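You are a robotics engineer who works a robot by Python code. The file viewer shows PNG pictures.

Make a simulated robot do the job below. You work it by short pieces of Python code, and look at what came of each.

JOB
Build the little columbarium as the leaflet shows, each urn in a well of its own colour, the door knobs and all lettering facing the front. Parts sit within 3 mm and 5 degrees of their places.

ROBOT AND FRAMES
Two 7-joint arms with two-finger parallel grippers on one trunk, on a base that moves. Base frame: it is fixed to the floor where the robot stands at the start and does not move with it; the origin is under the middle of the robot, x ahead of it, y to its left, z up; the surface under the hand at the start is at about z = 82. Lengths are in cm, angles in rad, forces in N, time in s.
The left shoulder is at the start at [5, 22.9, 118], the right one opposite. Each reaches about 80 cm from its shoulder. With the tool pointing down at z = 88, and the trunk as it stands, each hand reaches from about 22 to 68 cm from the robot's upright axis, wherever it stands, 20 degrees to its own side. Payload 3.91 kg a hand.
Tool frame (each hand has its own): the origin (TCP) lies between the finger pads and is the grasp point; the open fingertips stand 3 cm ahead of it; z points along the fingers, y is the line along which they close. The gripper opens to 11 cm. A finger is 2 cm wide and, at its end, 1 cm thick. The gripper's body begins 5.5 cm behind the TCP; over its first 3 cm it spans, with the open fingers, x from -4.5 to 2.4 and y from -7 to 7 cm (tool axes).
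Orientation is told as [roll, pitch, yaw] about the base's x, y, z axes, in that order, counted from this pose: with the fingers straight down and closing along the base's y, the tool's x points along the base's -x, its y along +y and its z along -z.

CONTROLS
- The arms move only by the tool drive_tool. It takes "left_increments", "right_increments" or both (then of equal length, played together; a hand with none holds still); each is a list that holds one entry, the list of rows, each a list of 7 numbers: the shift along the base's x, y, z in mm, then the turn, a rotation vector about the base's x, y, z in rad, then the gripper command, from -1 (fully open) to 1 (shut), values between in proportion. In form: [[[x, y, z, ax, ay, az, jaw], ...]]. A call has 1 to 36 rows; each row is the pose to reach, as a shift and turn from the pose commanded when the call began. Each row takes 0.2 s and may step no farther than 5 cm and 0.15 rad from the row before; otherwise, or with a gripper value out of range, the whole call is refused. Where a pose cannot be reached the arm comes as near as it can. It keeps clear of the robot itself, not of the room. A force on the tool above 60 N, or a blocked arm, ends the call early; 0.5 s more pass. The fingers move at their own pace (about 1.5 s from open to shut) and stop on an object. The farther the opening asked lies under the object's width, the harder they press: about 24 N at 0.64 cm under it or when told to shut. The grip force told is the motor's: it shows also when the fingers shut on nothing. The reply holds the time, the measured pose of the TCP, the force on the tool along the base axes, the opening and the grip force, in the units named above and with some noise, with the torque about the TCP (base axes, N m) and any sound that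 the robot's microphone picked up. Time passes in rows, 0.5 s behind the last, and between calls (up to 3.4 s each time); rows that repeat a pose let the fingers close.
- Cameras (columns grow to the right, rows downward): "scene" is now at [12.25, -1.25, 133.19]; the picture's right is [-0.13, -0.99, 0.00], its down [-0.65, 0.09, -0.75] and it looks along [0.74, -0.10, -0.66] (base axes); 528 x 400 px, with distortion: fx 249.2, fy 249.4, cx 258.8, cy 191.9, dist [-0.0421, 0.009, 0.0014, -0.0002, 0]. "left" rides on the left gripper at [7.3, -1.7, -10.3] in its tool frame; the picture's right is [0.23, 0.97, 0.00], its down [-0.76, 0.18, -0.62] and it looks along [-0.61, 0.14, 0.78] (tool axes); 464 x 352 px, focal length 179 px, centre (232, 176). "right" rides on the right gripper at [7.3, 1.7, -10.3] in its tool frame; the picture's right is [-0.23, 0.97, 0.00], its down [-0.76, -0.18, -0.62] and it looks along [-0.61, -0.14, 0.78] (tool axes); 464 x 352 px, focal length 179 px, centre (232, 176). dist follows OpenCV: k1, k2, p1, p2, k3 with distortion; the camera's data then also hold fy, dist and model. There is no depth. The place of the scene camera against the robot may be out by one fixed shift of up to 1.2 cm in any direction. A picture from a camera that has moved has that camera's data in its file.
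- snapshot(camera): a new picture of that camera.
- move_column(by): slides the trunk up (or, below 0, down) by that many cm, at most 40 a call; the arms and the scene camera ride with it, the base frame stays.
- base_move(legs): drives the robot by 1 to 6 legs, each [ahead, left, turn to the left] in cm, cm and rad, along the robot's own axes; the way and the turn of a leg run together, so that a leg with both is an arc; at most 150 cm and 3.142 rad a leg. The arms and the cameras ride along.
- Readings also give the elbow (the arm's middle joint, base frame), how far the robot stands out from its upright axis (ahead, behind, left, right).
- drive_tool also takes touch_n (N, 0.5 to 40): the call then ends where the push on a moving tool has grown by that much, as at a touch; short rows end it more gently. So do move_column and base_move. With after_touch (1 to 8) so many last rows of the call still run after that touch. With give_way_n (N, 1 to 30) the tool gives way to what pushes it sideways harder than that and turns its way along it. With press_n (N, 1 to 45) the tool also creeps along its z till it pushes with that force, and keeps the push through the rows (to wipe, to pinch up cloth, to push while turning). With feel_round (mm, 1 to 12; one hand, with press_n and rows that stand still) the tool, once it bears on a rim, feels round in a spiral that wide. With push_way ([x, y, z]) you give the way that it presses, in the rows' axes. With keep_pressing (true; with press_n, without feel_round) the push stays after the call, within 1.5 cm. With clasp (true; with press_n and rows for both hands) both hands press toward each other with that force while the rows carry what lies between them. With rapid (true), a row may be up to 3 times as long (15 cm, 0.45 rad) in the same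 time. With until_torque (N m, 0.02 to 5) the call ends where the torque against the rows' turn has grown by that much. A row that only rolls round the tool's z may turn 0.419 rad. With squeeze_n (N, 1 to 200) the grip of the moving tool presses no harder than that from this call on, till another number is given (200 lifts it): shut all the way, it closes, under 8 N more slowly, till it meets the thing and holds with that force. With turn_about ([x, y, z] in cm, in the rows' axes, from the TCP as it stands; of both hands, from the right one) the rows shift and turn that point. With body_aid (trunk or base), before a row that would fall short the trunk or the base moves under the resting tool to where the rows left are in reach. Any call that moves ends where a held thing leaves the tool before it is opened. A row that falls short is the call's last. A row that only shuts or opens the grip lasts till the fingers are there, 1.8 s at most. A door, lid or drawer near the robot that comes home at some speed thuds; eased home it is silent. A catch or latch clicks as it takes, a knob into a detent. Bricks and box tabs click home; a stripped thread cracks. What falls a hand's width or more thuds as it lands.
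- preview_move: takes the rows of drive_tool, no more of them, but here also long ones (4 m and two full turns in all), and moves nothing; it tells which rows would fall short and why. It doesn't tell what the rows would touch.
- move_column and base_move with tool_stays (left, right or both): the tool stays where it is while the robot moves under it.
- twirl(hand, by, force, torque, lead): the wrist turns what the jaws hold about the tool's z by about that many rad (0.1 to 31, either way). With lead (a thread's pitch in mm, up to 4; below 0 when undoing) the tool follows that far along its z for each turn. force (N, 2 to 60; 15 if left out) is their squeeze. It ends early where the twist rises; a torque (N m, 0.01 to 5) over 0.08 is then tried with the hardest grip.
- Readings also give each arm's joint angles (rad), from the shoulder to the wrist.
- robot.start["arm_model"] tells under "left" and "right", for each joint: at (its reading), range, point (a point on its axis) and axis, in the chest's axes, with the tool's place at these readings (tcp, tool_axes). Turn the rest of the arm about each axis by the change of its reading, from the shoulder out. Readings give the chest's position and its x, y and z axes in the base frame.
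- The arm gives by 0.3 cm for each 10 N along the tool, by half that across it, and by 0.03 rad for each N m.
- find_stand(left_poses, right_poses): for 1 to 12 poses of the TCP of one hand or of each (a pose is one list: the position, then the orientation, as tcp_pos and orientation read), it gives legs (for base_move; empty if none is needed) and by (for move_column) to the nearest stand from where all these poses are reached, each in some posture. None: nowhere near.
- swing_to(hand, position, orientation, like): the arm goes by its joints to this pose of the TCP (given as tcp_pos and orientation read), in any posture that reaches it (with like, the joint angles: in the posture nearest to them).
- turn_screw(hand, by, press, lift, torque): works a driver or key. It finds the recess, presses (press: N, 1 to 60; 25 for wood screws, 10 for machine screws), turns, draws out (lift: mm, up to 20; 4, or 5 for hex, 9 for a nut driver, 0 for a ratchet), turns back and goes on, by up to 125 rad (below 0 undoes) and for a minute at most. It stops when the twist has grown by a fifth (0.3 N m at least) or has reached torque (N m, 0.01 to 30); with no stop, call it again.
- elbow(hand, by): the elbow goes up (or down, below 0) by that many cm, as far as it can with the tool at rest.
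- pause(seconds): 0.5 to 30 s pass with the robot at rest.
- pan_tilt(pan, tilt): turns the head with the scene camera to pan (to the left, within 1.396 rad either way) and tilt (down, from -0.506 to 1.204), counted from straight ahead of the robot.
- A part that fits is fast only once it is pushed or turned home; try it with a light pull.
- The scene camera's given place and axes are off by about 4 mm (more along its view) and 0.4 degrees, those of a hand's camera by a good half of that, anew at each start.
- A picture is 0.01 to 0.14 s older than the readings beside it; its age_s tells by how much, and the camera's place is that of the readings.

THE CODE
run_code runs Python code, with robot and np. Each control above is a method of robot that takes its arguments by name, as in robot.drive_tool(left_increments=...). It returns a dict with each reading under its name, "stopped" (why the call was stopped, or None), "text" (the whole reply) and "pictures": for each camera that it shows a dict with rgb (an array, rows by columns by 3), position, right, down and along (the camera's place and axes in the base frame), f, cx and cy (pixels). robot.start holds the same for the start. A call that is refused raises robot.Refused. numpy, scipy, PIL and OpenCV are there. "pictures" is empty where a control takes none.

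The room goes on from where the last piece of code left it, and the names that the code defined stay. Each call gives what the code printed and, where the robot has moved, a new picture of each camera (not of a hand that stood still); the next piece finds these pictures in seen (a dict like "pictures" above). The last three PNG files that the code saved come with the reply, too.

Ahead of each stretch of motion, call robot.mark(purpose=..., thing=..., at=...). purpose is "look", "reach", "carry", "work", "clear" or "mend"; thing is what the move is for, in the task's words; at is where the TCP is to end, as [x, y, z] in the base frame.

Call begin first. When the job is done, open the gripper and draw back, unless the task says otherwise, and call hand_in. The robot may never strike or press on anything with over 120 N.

Request:
begin()

```text
The code runs in /workdir/runs/start0.
time_s: 0.0
left_tcp_pos: [47.46, 10.36, 115.68]
left_orientation: [-0.001, -0.002, 0.002]
left_contact_force: [0.3, 0.3, -0.4]
left_torque: [-0.03, 0.0, 0.02]
left_grip_width: 10.99
left_grip_force: 0.0
left_joint angles: [2.18, 0.433, -1.913, 1.504, -1.023, 1.557, -2.169]
left_elbow: [29.22, 33.94, 134.01]
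right_tcp_pos: [40.32, -28.02, 110.91]
right_orientation: [0.0, 0.001, 0.0]
right_contact_force: [-0.1, 0.0, -0.6]
right_torque: [-0.01, 0.0, -0.03]
right_grip_width: 11.01
right_grip_force: 0.1
right_joint angles: [-0.424, 2.379, 0.468, 1.948, -0.909, 1.244, -2.512]
right_elbow: [16.22, -43.48, 138.64]
trunk travel left (down, up): [-40.0, 10.3]
robot x, y, heading: [-0.36, -0.22, 0.004]
stands out: [52.2, 29.5, 41.2, 51.1]
chest position: [-0.0, 0.05, 118.01]
chest axes: [[1.0, 0.0, 0.0], [0.0, 1.0, 0.0], [0.0, 0.0, 1.0]]
head pan, tilt: [-0.134, 0.721]
at 0 s; pictures: scene, right, left
```

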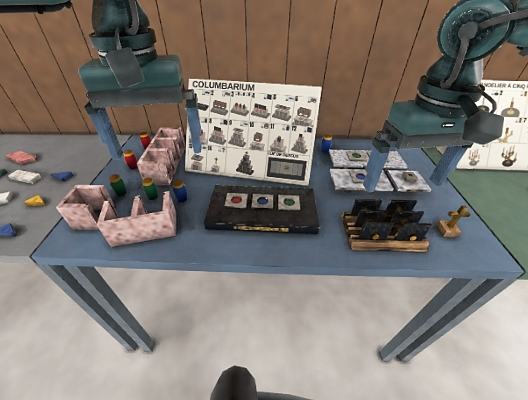

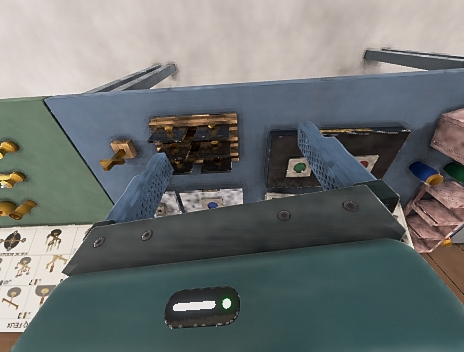

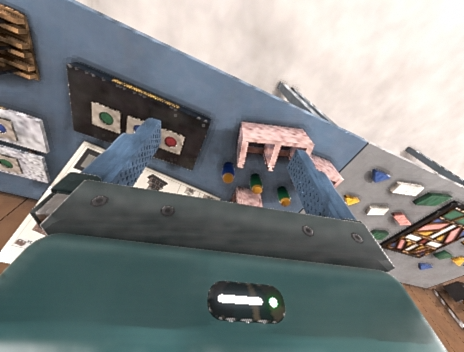

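```python
from PIL import Image
import cv2, os
print(os.getcwd())
S=robot.start
print(S.keys())
for k,v in S['pictures'].items():
    print(k,{a:b for a,b in v.items() if a!='rgb'})
def up(img,box,s,name):
    x0,y0,x1,y1=box
    im=Image.fromarray(img[y0:y1,x0:x1]).resize((int((x1-x0)*s),int((y1-y0)*s)),Image.LANCZOS)
    im.save(name)
sc=S['pictures']['scene']['rgb']
up(sc,(180,70,330,195),8,'a.png')
up(sc,(40,110,220,260),6,'b.png')
up(sc,(310,120,490,270),6,'c.png')
print(S['arm_model'])
```

```text
/workdir/runs/start0
dict_keys(['stopped', 'text', 'time_s', 'left_tcp_pos', 'left_orientation', 'left_contact_force', 'left_torque', 'left_grip_width', 'left_grip_force', 'left_joint angles', 'left_elbow', 'right_tcp_pos', 'right_orientation', 'right_contact_force', 'right_torque', 'right_grip_width', 'right_grip_force', 'right_joint angles', 'right_elbow', 'trunk travel left (down, up)', 'robot x, y, heading', 'stands out', 'chest position', 'chest axes', 'head pan, tilt', 'pictures', 'arm_model'])
scene {'position': array([ 12.25,  -1.25, 133.19]), 'right': array([-0.1334, -0.9911,  0.    ]), 'down': array([-0.6545,  0.0881, -0.7509]), 'along': array([ 0.7442, -0.1001, -0.6604]), 'f': 249.2, 'cx': 258.8, 'cy': 191.9, 'fy': 249.4, 'dist': array([-0.0421,  0.009 ,  0.0014, -0.0002,  0.    ]), 'model': 'radial', 'age_s': 0.09}
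right {'position': array([ 33.11, -26.34, 120.99]), 'right': array([0.2277, 0.9737, 0.0011]), 'down': array([ 0.761 , -0.1786,  0.6237]), 'along': array([ 0.6075, -0.1412, -0.7817]), 'f': 178.8, 'cx': 232.0, 'cy': 176.0, 'age_s': 0.095}
left {'position': array([ 40.03,   8.66, 125.94]), 'right': array([-0.2291,  0.9734, -0.0017]), 'down': array([0.7604, 0.1801, 0.6239]), 'along': array([ 0.6076,  0.1417, -0.7815]), 'f': 178.8, 'cx': 232.0, 'cy': 176.0, 'age_s': 0.1}
{'left': {'at': [2.18044, 0.43319, -1.91253, 1.5043, -1.02259, 1.55648, -2.1691], 'range': [[-1.15192, 2.96706], [-0.40143, 2.56563], [-2.56563, 2.56563], [0.03491, 2.51327], [-2.86234, 2.86234], [-2.00713, 2.00713], [-3.00197, 3.00197]], 'point': [[5.0, 16.46, 0.0], [5.0, 22.9, 0.0], [11.92, 26.8, 4.83], [29.1, 34.2, 16.01], [35.94, 27.23, 16.92], [47.45, 10.4, 16.65], [47.46, 10.4, 11.15]], 'axis': [[0.0, -1.0, 0.0], [-0.5725, 0.0, 0.8199], [-0.7441, -0.4198, -0.5196], [0.4241, 0.3041, -0.853], [-0.5645, 0.8253, 0.0136], [0.8254, 0.5645, 0.0007], [-0.001, 0.0002, 1.0]], 'slides': [False, False, False, False, False, False, False], 'tcp': [47.47, 10.39, -2.35], 'tool_axes': [[-1.0, -0.0015, -0.001], [-0.0015, 1.0, -0.0002], [0.001, -0.0002, -1.0]]}, 'right': {'at': [-0.42412, 2.37853, 0.46827, 1.94831, -0.90967, 1.24494, -2.51188], 'range': [[-1.15192, 2.96706], [-0.40143, 2.56563], [-2.56563, 2.56563], [0.03491, 2.51327], [-2.86234, 2.86234], [-2.00713, 2.00713], [-3.00197, 3.00197]], 'point': [[5.0, -16.46, 0.0], [5.0, -22.9, 0.0], [7.77, -29.33, 6.13], [16.1, -43.67, 20.25], [24.7, -39.36, 18.35], [40.32, -27.98, 11.82], [40.32, -27.98, 6.32]], 'axis': [[0.0, -1.0, 0.0], [-0.9114, 0.0, 0.4115], [0.2974, -0.6911, 0.6587], [-0.1575, 0.645, 0.7478], [0.7657, 0.5579, -0.3199], [-0.5889, 0.8082, 0.0], [0.0001,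 0.0, -1.0]], 'slides': [False, False, False, False, False, False, False], 'tcp': [40.32, -27.98, -7.18], 'tool_axes': [[-1.0, 0.0001, -0.0001], [0.0001, 1.0, 0.0], [0.0001, 0.0, -1.0]]}}
at 0 s; pictures: a.png, b.png, c.png
```

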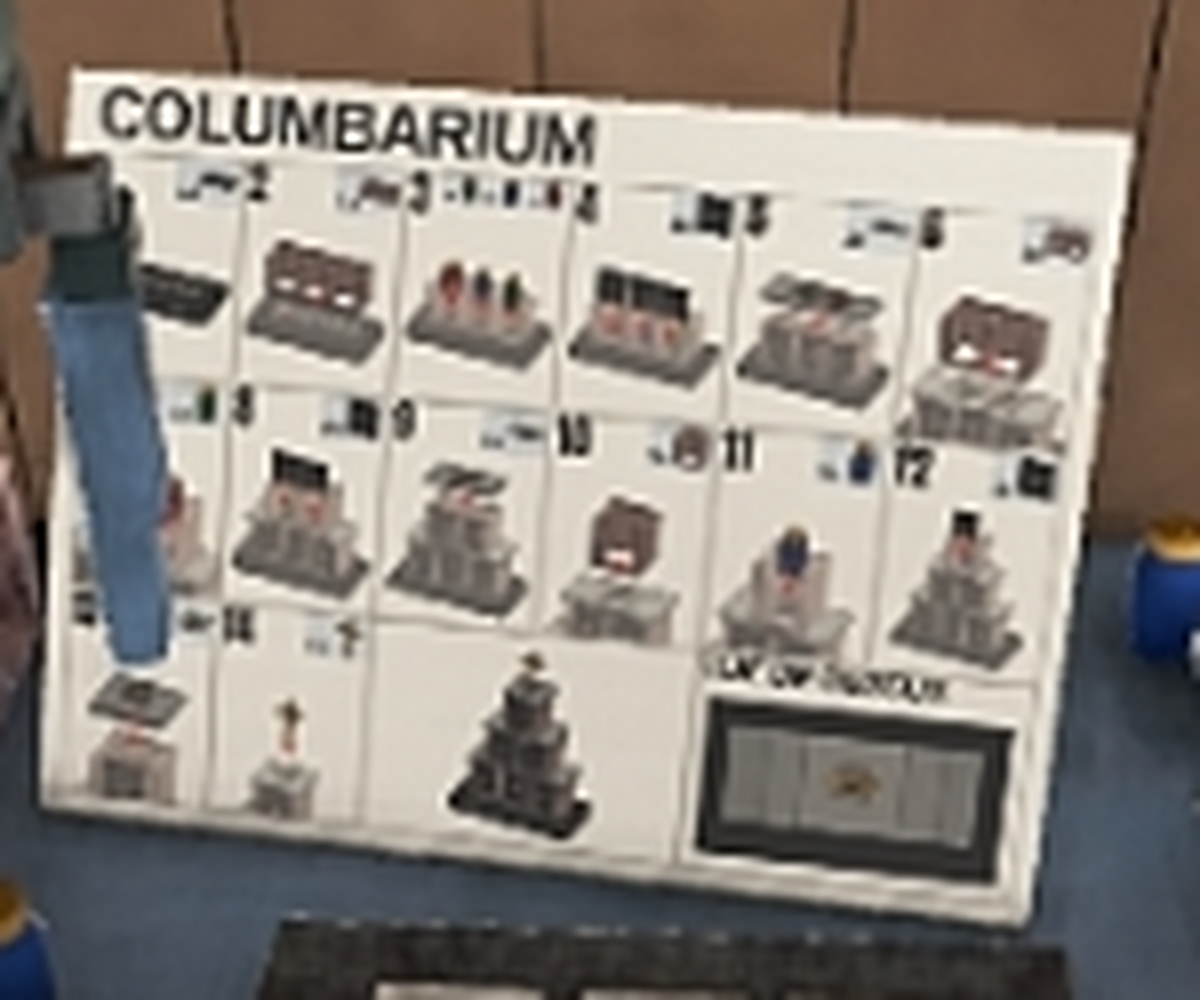

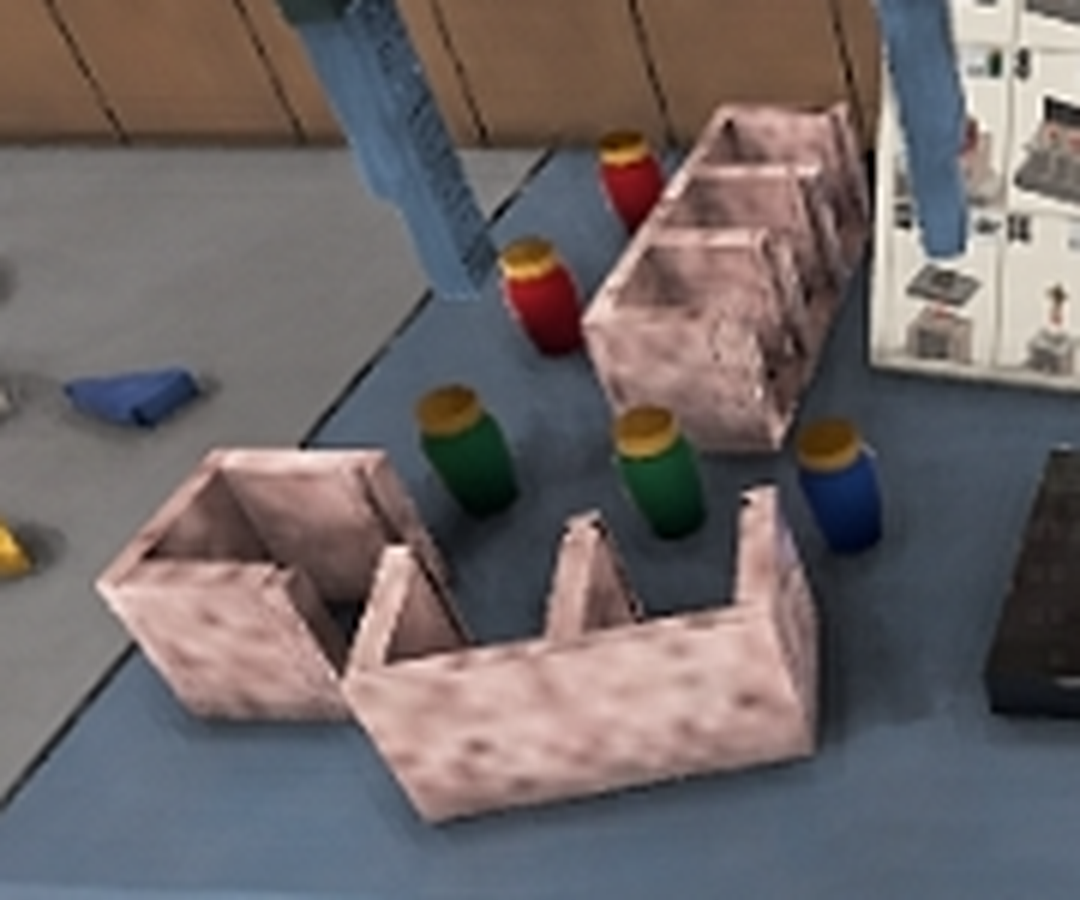

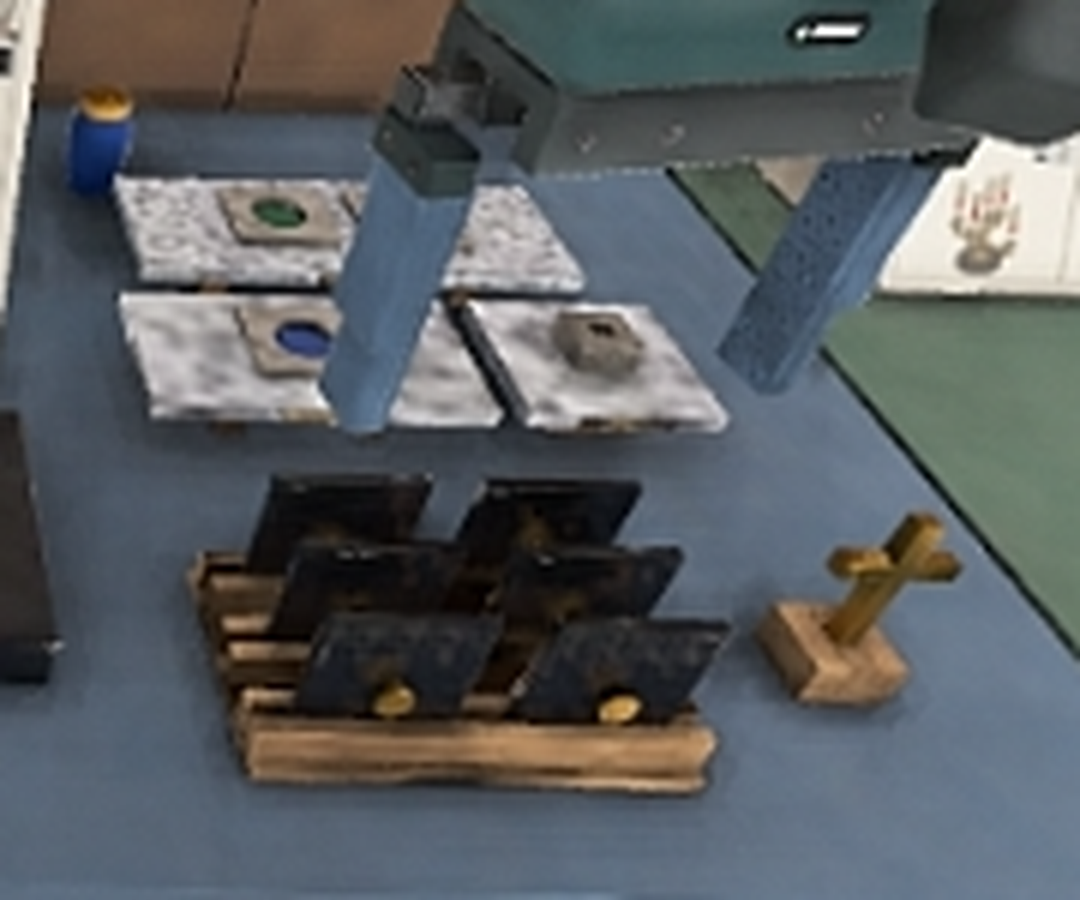

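```python
import time
def snap(cam,n=1):
    ims=[];p=None
    for i in range(n):
        r=robot.snapshot(camera=cam)
        p=r['pictures'][cam]
        ims.append(p['rgb'].astype(np.float32))
    p=dict(p); p['all']=ims
    p['rgb']=np.clip(np.mean(ims,0)+0.5,0,255).astype(np.uint8)
    p['avg']=np.mean(ims,0)
    return p,r
t=time.time()
P0,r=snap('scene',8)
print(time.time()-t, r['text'])
print([np.std(i-P0['avg']) for i in P0['all']])
sc=P0['rgb']
up(sc,(0,0,528,400),3,'a.png')
up(sc,(195,170,330,250),9,'b.png')
up(sc,(180,70,330,195),8,'c.png')
```

```text
5.810561656951904 taken
[np.float32(0.7165776), np.float32(0.71745497), np.float32(0.7167985), np.float32(0.71596414), np.float32(0.71570927), np.float32(0.7176877), np.float32(0.7159126), np.float32(0.7170446)]
at 0 s; pictures: a.png, b.png, c.png
```

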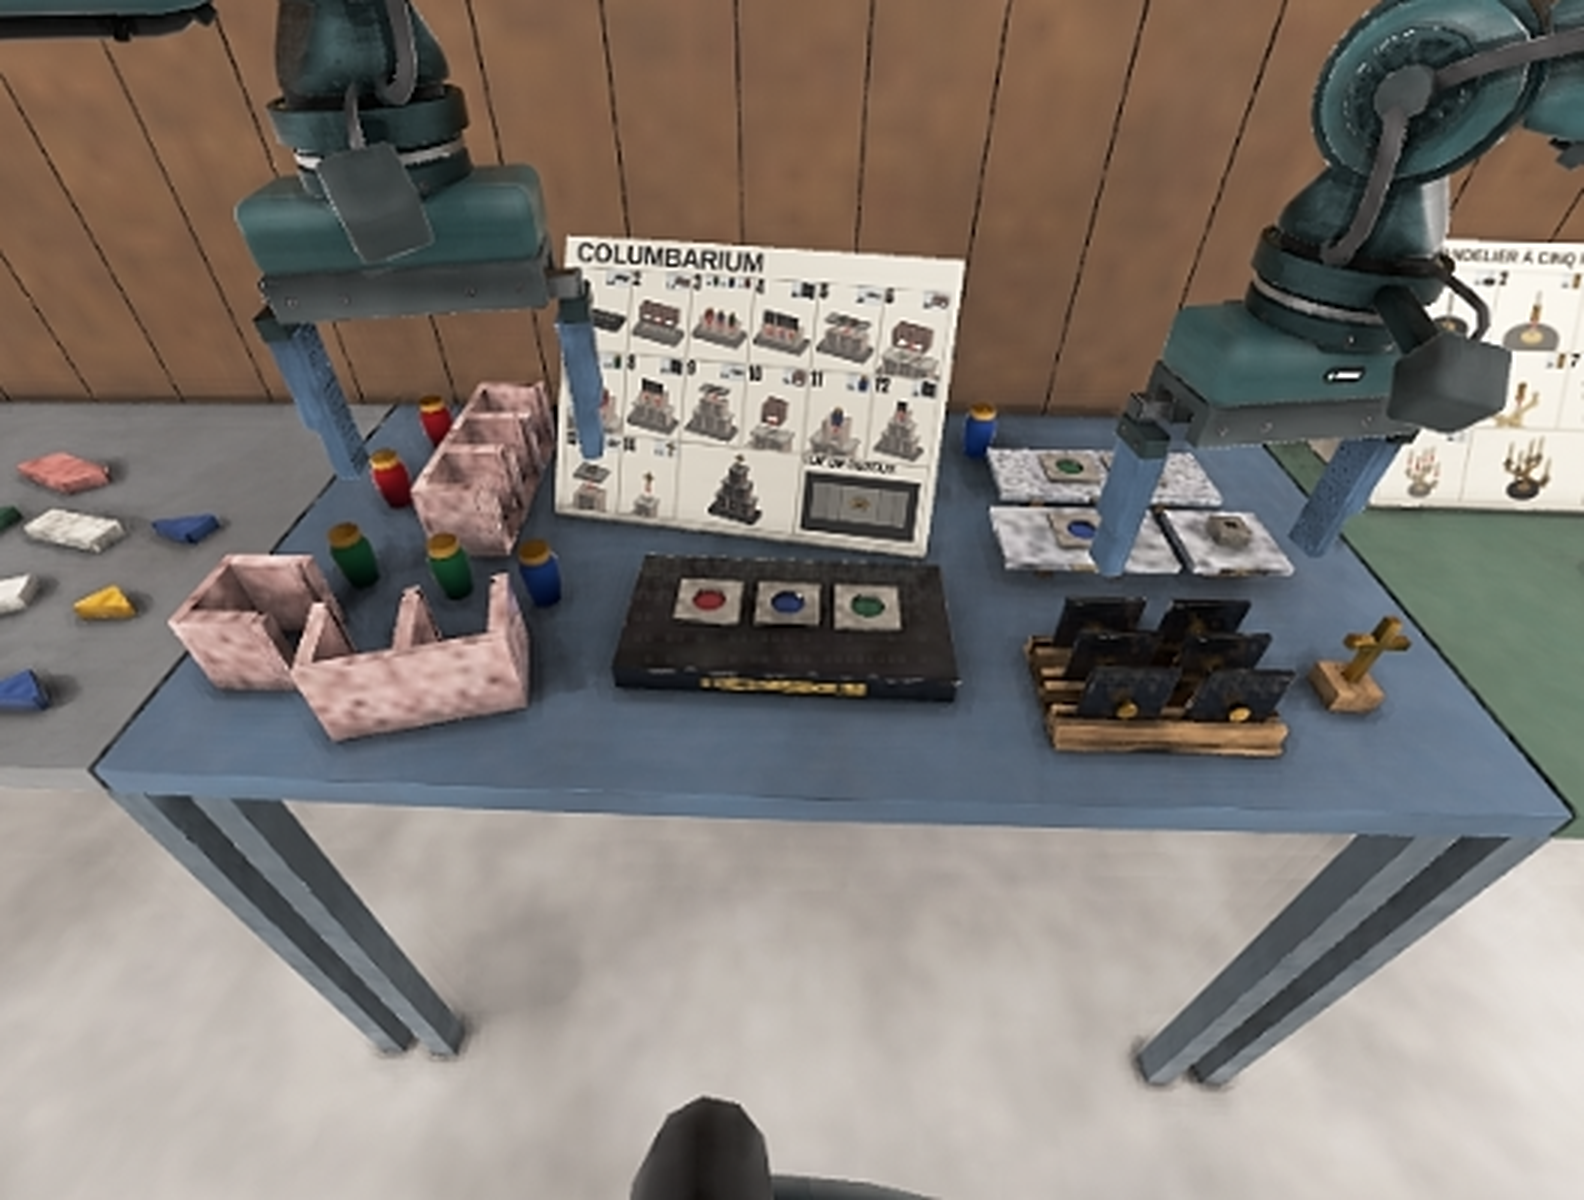

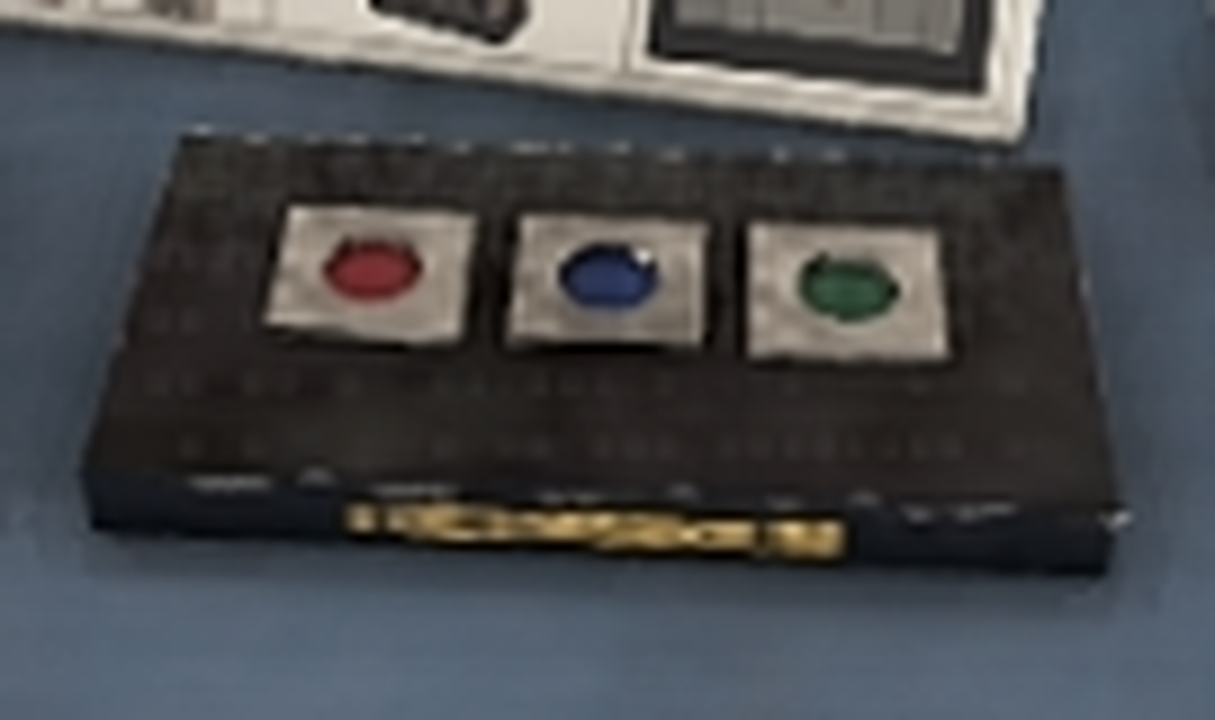

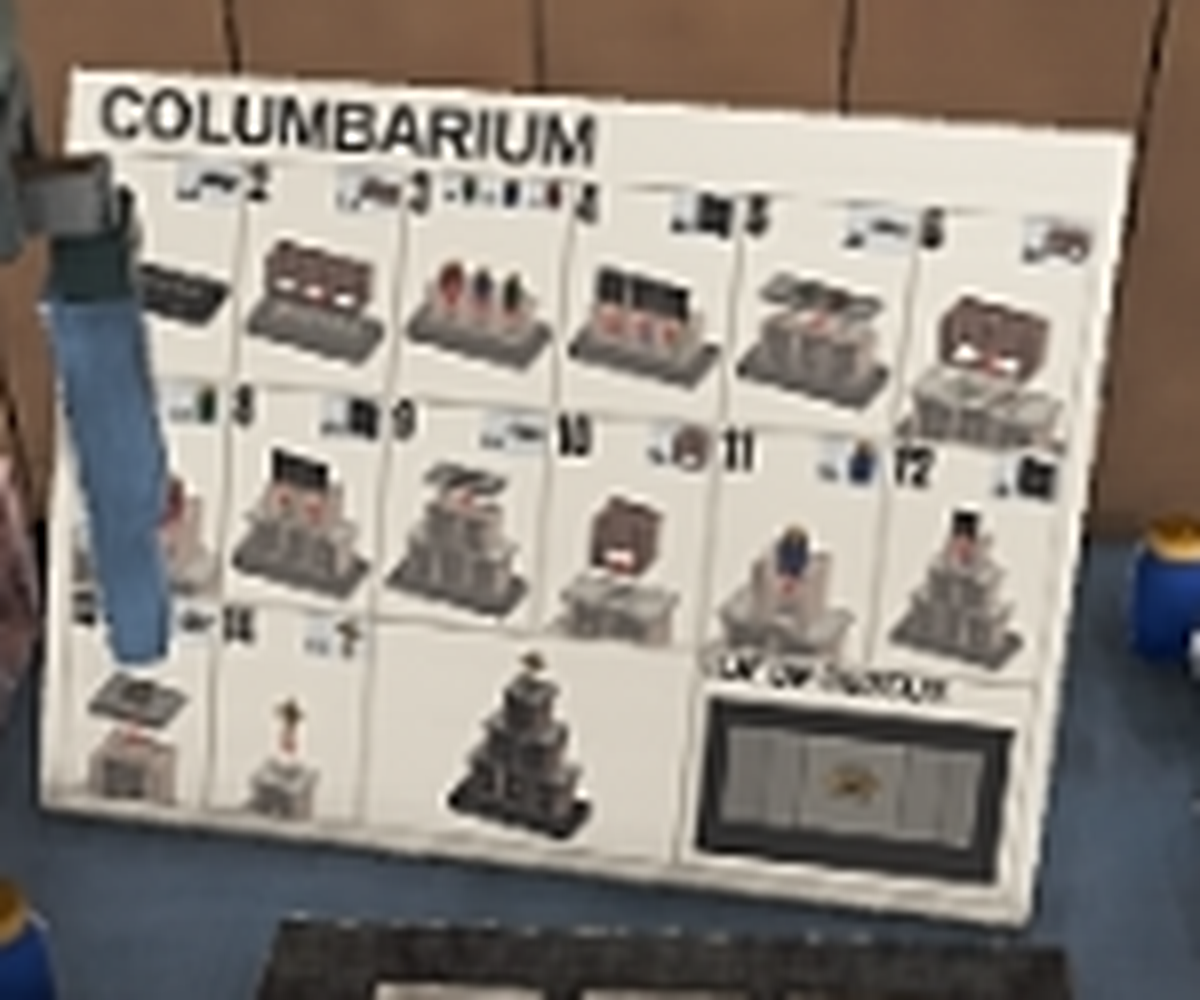

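```python
from scipy.spatial.transform import Rotation as Rot
np.set_printoptions(precision=2,suppress=True,linewidth=160)
def camR(p): return np.array([p['right'],p['down'],p['along']])
def Kmat(p): return np.array([[p['f'],0,p['cx']],[0,p.get('fy',p['f']),p['cy']],[0,0,1.]])
def proj(p,X):
    X=np.atleast_2d(np.array(X,float)); c=(X-p['position'])@camR(p).T
    x=c[:,0]/c[:,2]; y=c[:,1]/c[:,2]
    if 'dist' in p:
        k1,k2,p1,p2,k3=p['dist']; r2=x*x+y*y; g=1+k1*r2+k2*r2*r2+k3*r2**3
        x,y=x*g+2*p1*x*y+p2*(r2+2*x*x), y*g+p1*(r2+2*y*y)+2*p2*x*y
    return np.stack([p['f']*x+p['cx'],p.get('fy',p['f'])*y+p['cy']],1)
def ray(p,uv):
    uv=np.atleast_2d(np.array(uv,float))
    n=cv2.undistortPoints(uv.reshape(-1,1,2),Kmat(p),np.array(p.get('dist',np.zeros(5)),float)).reshape(-1,2)
    d=np.c_[n,np.ones(len(n))]@camR(p)
    return d/np.linalg.norm(d,axis=1,keepdims=True)
def onz(p,uv,z):
    d=ray(p,uv); t=(z-p['position'][2])/d[:,2]
    return p['position']+d*t[:,None]
def tri(obs):
    A=np.zeros((3,3));b=np.zeros(3)
    for p,uv in obs:
        d=ray(p,uv)[0];M=np.eye(3)-np.outer(d,d);A+=M;b+=M@p['position']
    X=np.linalg.solve(A,b)
    return X,[ (proj(p,X)[0]-np.array(uv)).round(1) for p,uv in obs]
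def cp(box,s,xy): # zoomed pixel -> pixel (centres on integers)
    xy=np.atleast_2d(np.array(xy,float)); return xy/s+np.array(box[:2])-0.5
def ortho(p,z,xr,yr,s,name=None,grid=True,img=None):
    # top view: up = +x, left = +y ; s px per cm
    xs=xr[1]-(np.arange(int((xr[1]-xr[0])*s))+.5)/s; ys=yr[1]-(np.arange(int((yr[1]-yr[0])*s))+.5)/s
    Y,X=np.meshgrid(ys,xs); uv=proj(p,np.c_[X.ravel(),Y.ravel(),np.full(X.size,z)]).astype(np.float32)
    im=cv2.remap(p['rgb'] if img is None else img,uv[:,0].reshape(X.shape),uv[:,1].reshape(X.shape),cv2.INTER_CUBIC)
    if grid:
        st=5 if (yr[1]-yr[0])>35 else 1
        o=im.copy()
        for x in range(int(np.ceil(xr[0])),int(xr[1])+1):
            if x%st==0:
                v=int((xr[1]-x)*s); cv2.line(o,(0,v),(im.shape[1],v),(0,255,255),1); cv2.putText(im,str(x),(2,v-2),0,0.45,(255,255,0),1);cv2.putText(o,str(x),(2,v-2),0,0.45,(255,255,0),1)
        for y in range(int(np.ceil(yr[0])),int(yr[1])+1):
            if y%st==0:
                u=int((yr[1]-y)*s); cv2.line(o,(u,0),(u,im.shape[0]),(0,255,255),1); cv2.putText(im,str(y),(u+2,12),0,0.45,(255,255,0),1);cv2.putText(o,str(y),(u+2,12),0,0.45,(255,255,0),1)
        im=cv2.addWeighted(im,0.75,o,0.25,0)
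    if name: Image.fromarray(im).save(name)
    return im
PL0,_=snap('left',4); PR0,_=snap('right',4)
ortho(P0,82,(30,90),(-55,45),15,'a.png')
ortho(PL0,82,(30,90),(-55,45),15,'b.png')
ortho(PR0,82,(30,90),(-55,45),15,'c.png')
```

```text
at 0 s; pictures: a.png, b.png, c.png
```

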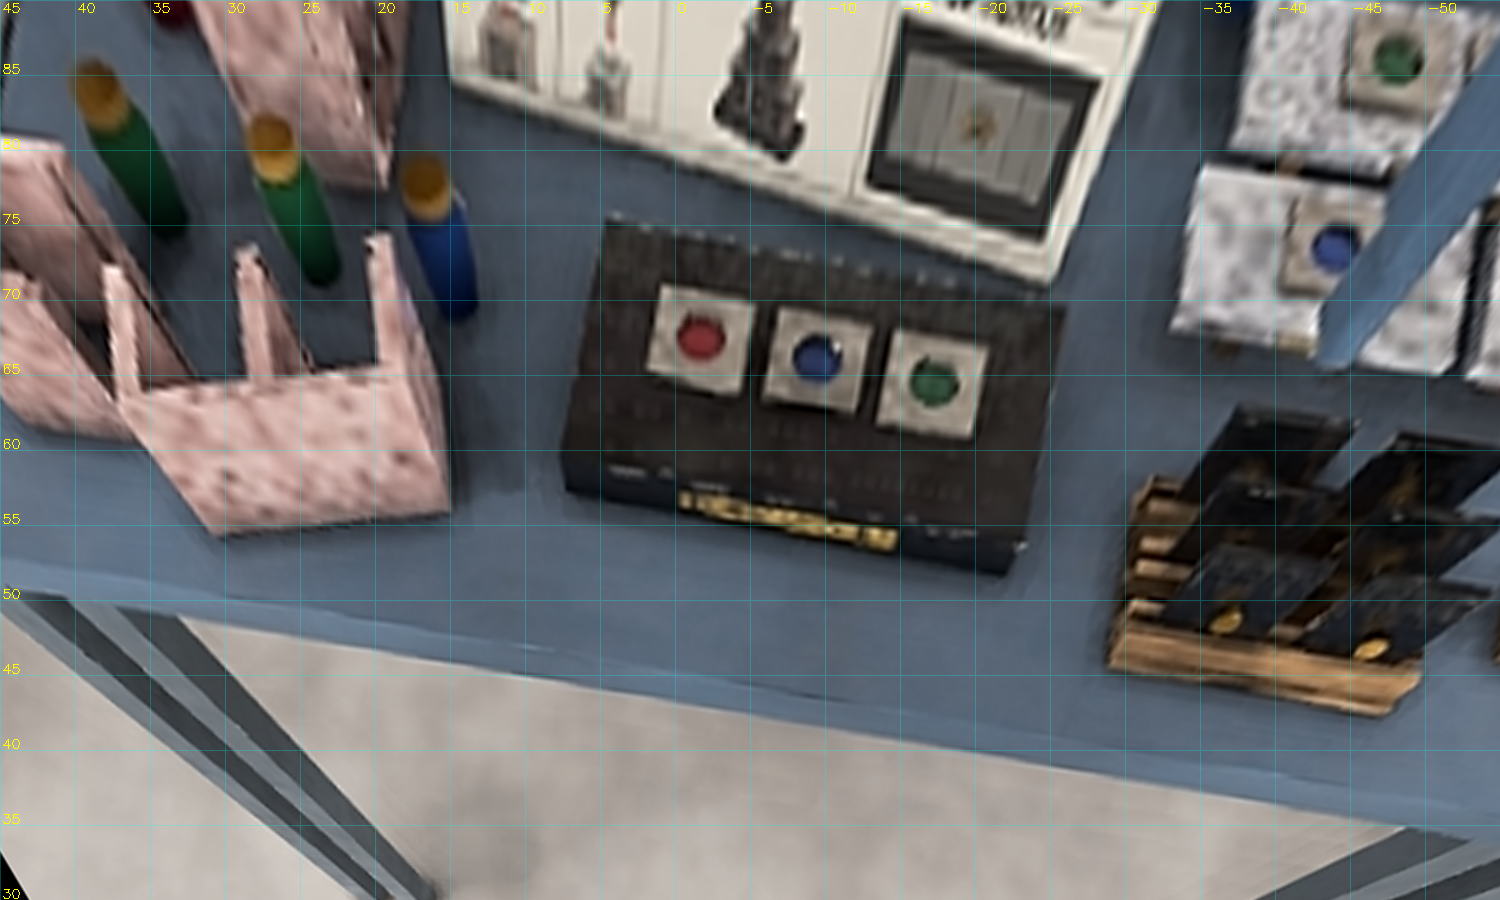

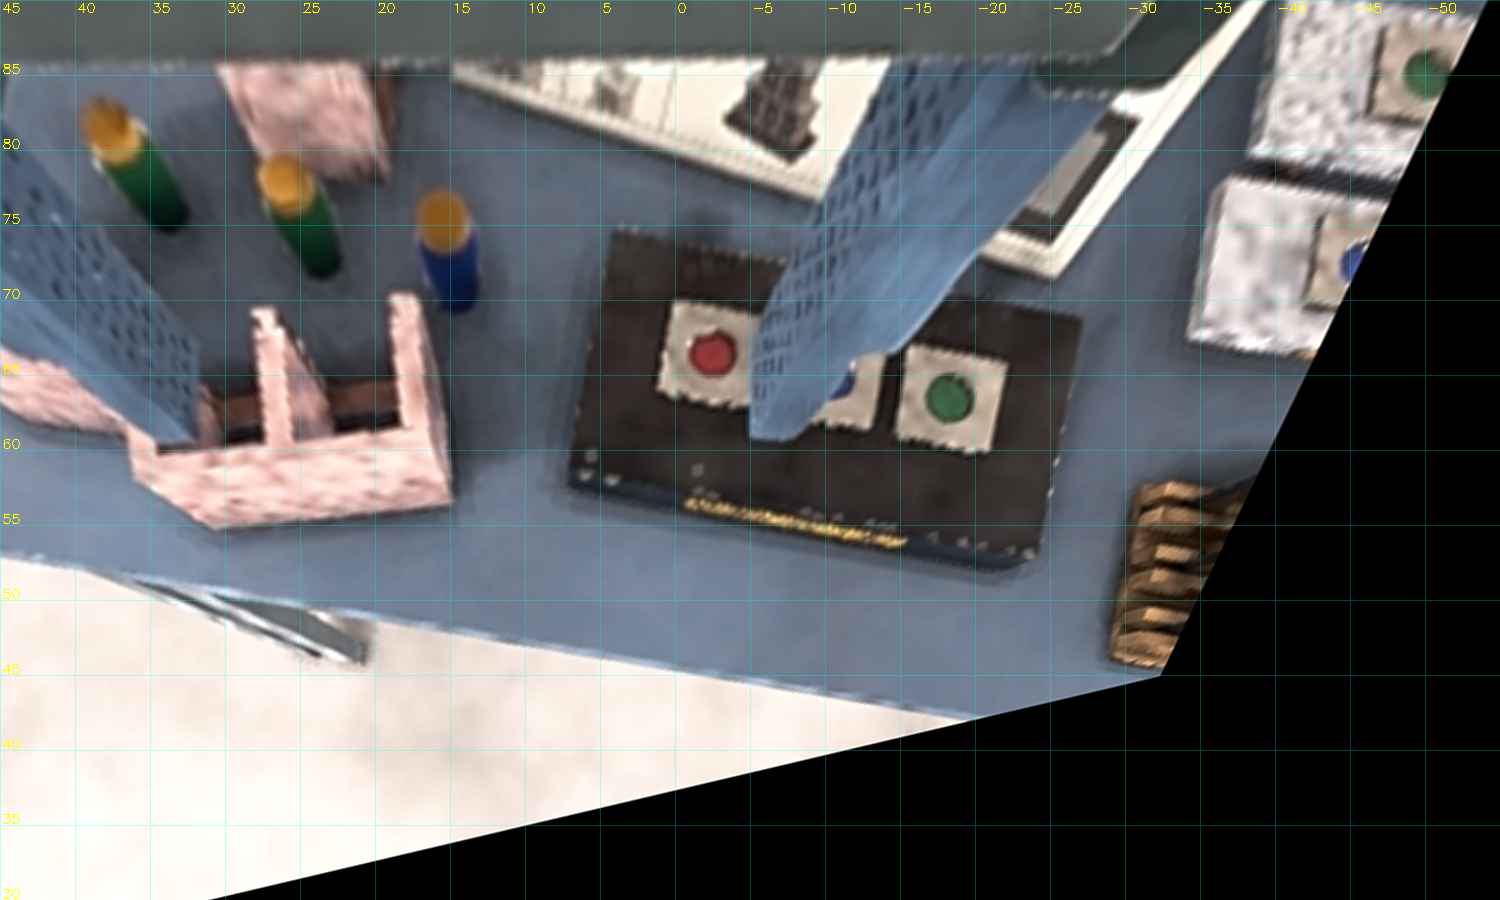

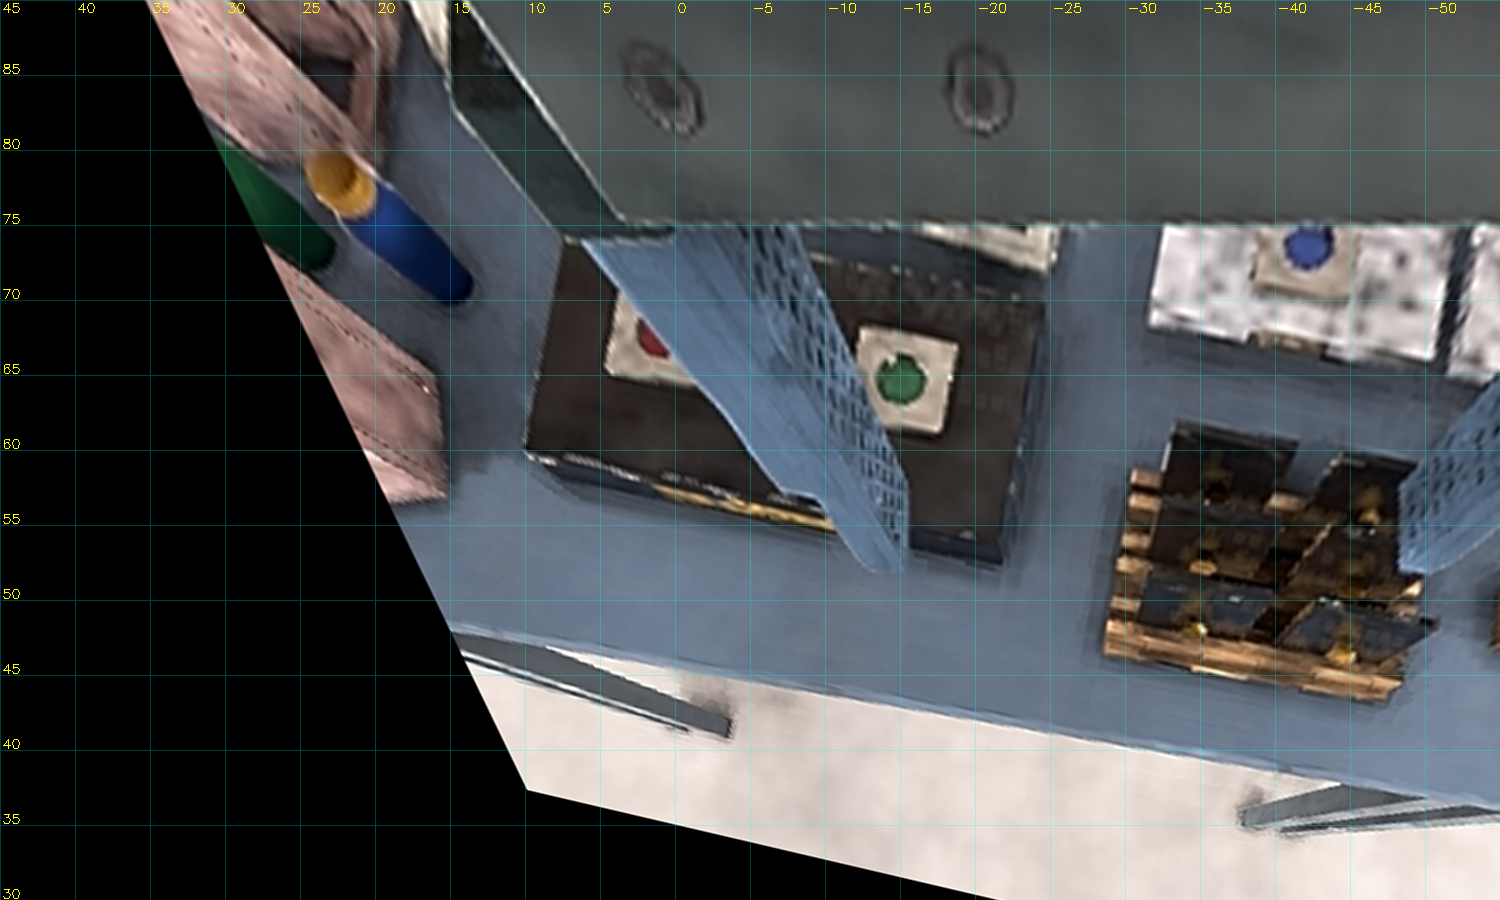

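```python
TH=-0.16
def Rz(a): return np.array([[np.cos(a),-np.sin(a),0],[np.sin(a),np.cos(a),0],[0,0,1.]])
def ortho2(p,z,ur,vr,s,name=None,th=None,org=(0,0),st=None,alpha=0.25):
    th=TH if th is None else th
    q=dict(p); R=Rz(th)
    q['position']=R.T@(p['position']-np.array([org[0],org[1],0]))
    for k in ('right','down','along'): q[k]=R.T@p[k]
    return ortho(q,z,ur,vr,s,name)
ortho2(P0,82,(35,115),(-62,58),13,'a.png')
ortho2(P0,89.5,(35,115),(-62,58),13,'b.png')
# table corners
pts=cp((0,0),3,[(95,768),(1572,815),(395,404),(1285,420)])
X=onz(P0,pts,82); print(X); print(np.arctan2(*(X[0]-X[1])[[0,1]]), np.arctan2(*(X[2]-X[3])[[0,1]]))
# leaflet corners
b=(180,70)
lb=onz(P0,cp(b,8,[(42,808),(1028,925)]),82); print(lb,np.linalg.norm(lb[0]-lb[1]))
d=ray(P0,cp(b,8,[(72,68),(1135,132)]))
for z in range(96,112,2):
    T=onz(P0,cp(b,8,[(72,68),(1135,132)]),z); print(z,T.ravel(),np.linalg.norm(T[0]-T[1]))
```

```text
[[ 53.98  49.94  82.  ]
 [ 33.76 -67.11  82.  ]
 [114.57  40.38  82.  ]
 [ 93.61 -83.93  82.  ]]
0.171059772429356 0.16707290175886175
[[ 84.49  14.91  82.  ]
 [ 71.1  -25.13  82.  ]] 42.21826916512808
96 [141.34  15.67  96.   121.47 -44.17  96.  ] 63.059765096078024
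98 [134.4   14.76  98.   115.59 -41.86  98.  ] 59.66854352597433
100 [127.46  13.85 100.   109.72 -39.56 100.  ] 56.27732195587065
102 [120.52  12.94 102.   103.85 -37.25 102.  ] 52.886100385766966
104 [113.57  12.03 104.    97.97 -34.94 104.  ] 49.49487881566328
106 [106.63  11.12 106.    92.1  -32.63 106.  ] 46.10365724555959
108 [ 99.69  10.21 108.    86.23 -30.32 108.  ] 42.71243567545591
110 [ 92.75   9.3  110.    80.35 -28.01 110.  ] 39.321214105352226
at 0 s; pictures: a.png, b.png
```

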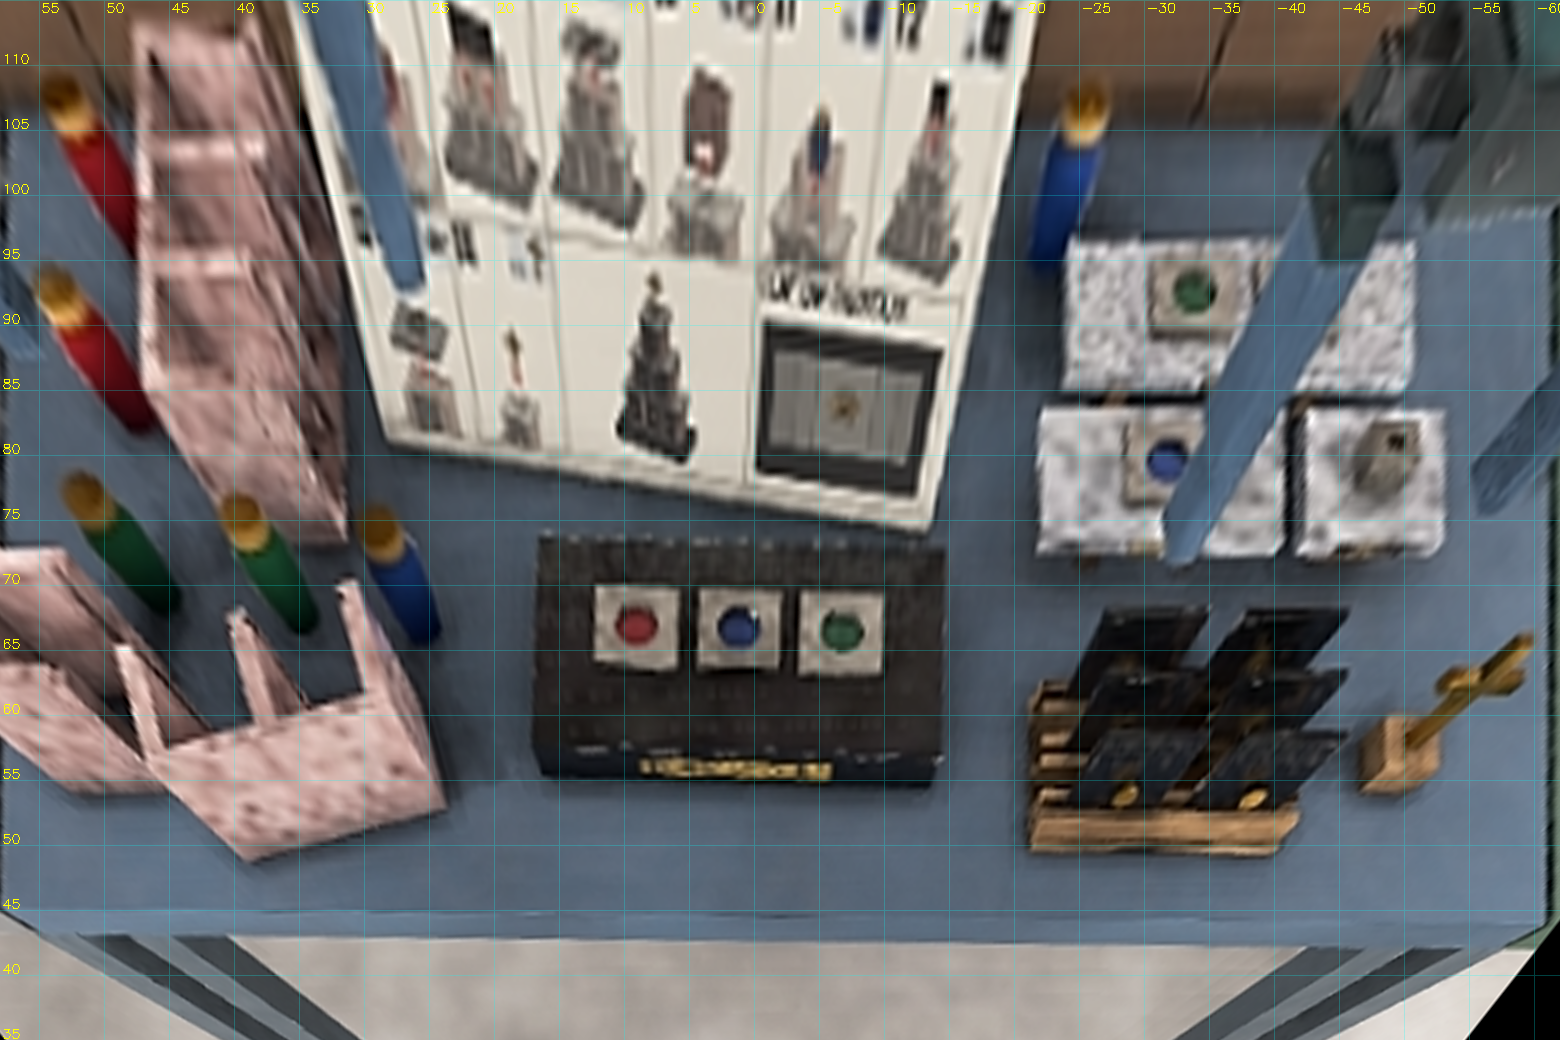

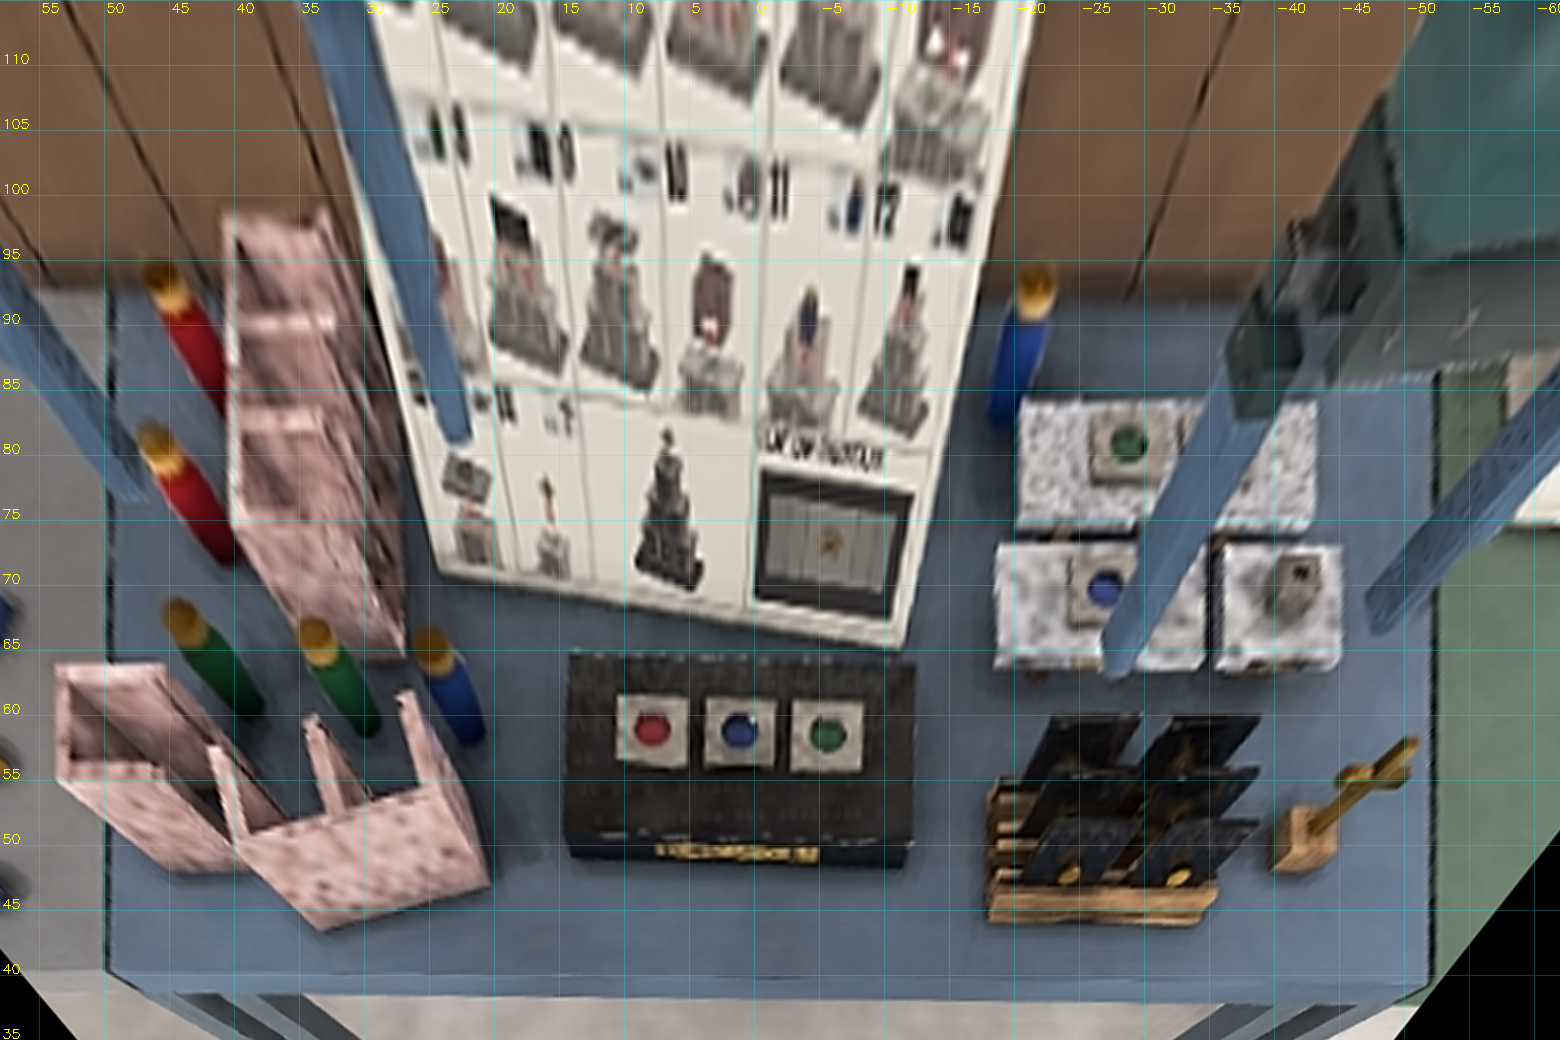

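```python
robot.mark(purpose="look",thing="table with the columbarium parts",at=[47.46,10.36,115.68])
r=robot.pan_tilt(pan=0.0,tilt=0.98)
print(r['text'])
P1,_=snap('scene',3)
print({a:b for a,b in P1.items() if a not in('rgb','all','avg')})
up(P1['rgb'],(0,0,528,400),3,'a.png')
```

```text
time_s: 1.2
left_tcp_pos: [47.46, 10.36, 115.68]
left_orientation: [-0.001, -0.002, 0.002]
left_contact_force: [1.1, -0.4, -1.2]
left_torque: [-0.03, 0.02, 0.0]
left_grip_width: 10.99
left_grip_force: 0.1
left_joint angles: [2.18, 0.433, -1.913, 1.504, -1.023, 1.557, -2.169]
left_elbow: [29.22, 33.94, 134.01]
right_tcp_pos: [40.33, -28.02, 110.91]
right_orientation: [0.0, 0.001, 0.0]
right_contact_force: [0.3, -0.5, 0.1]
right_torque: [0.0, -0.03, 0.01]
right_grip_width: 11.01
right_grip_force: 0.1
right_joint angles: [-0.424, 2.379, 0.468, 1.948, -0.909, 1.244, -2.512]
right_elbow: [16.22, -43.48, 138.64]
trunk travel left (down, up): [-40.0, 10.3]
robot x, y, heading: [-0.36, -0.22, 0.004]
stands out: [52.2, 29.5, 41.2, 51.1]
chest position: [-0.0, 0.05, 118.01]
chest axes: [[1.0, 0.0, 0.0], [0.0, 1.0, 0.0], [0.0, 0.0, 1.0]]
head pan, tilt: [0.0, 0.979]
{'position': array([ 10.77,  -0.  , 130.96]), 'right': array([-0., -1.,  0.]), 'down': array([-0.83,  0.  , -0.56]), 'along': array([ 0.56,  0.  , -0.83]), 'f': 249.2, 'cx': 258.8, 'cy': 191.9, 'fy': 249.4, 'dist': array([-0.04,  0.01,  0.  , -0.  ,  0.  ]), 'model': 'radial', 'age_s': 0.09}
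at 1 s; pictures: scene, a.png
```

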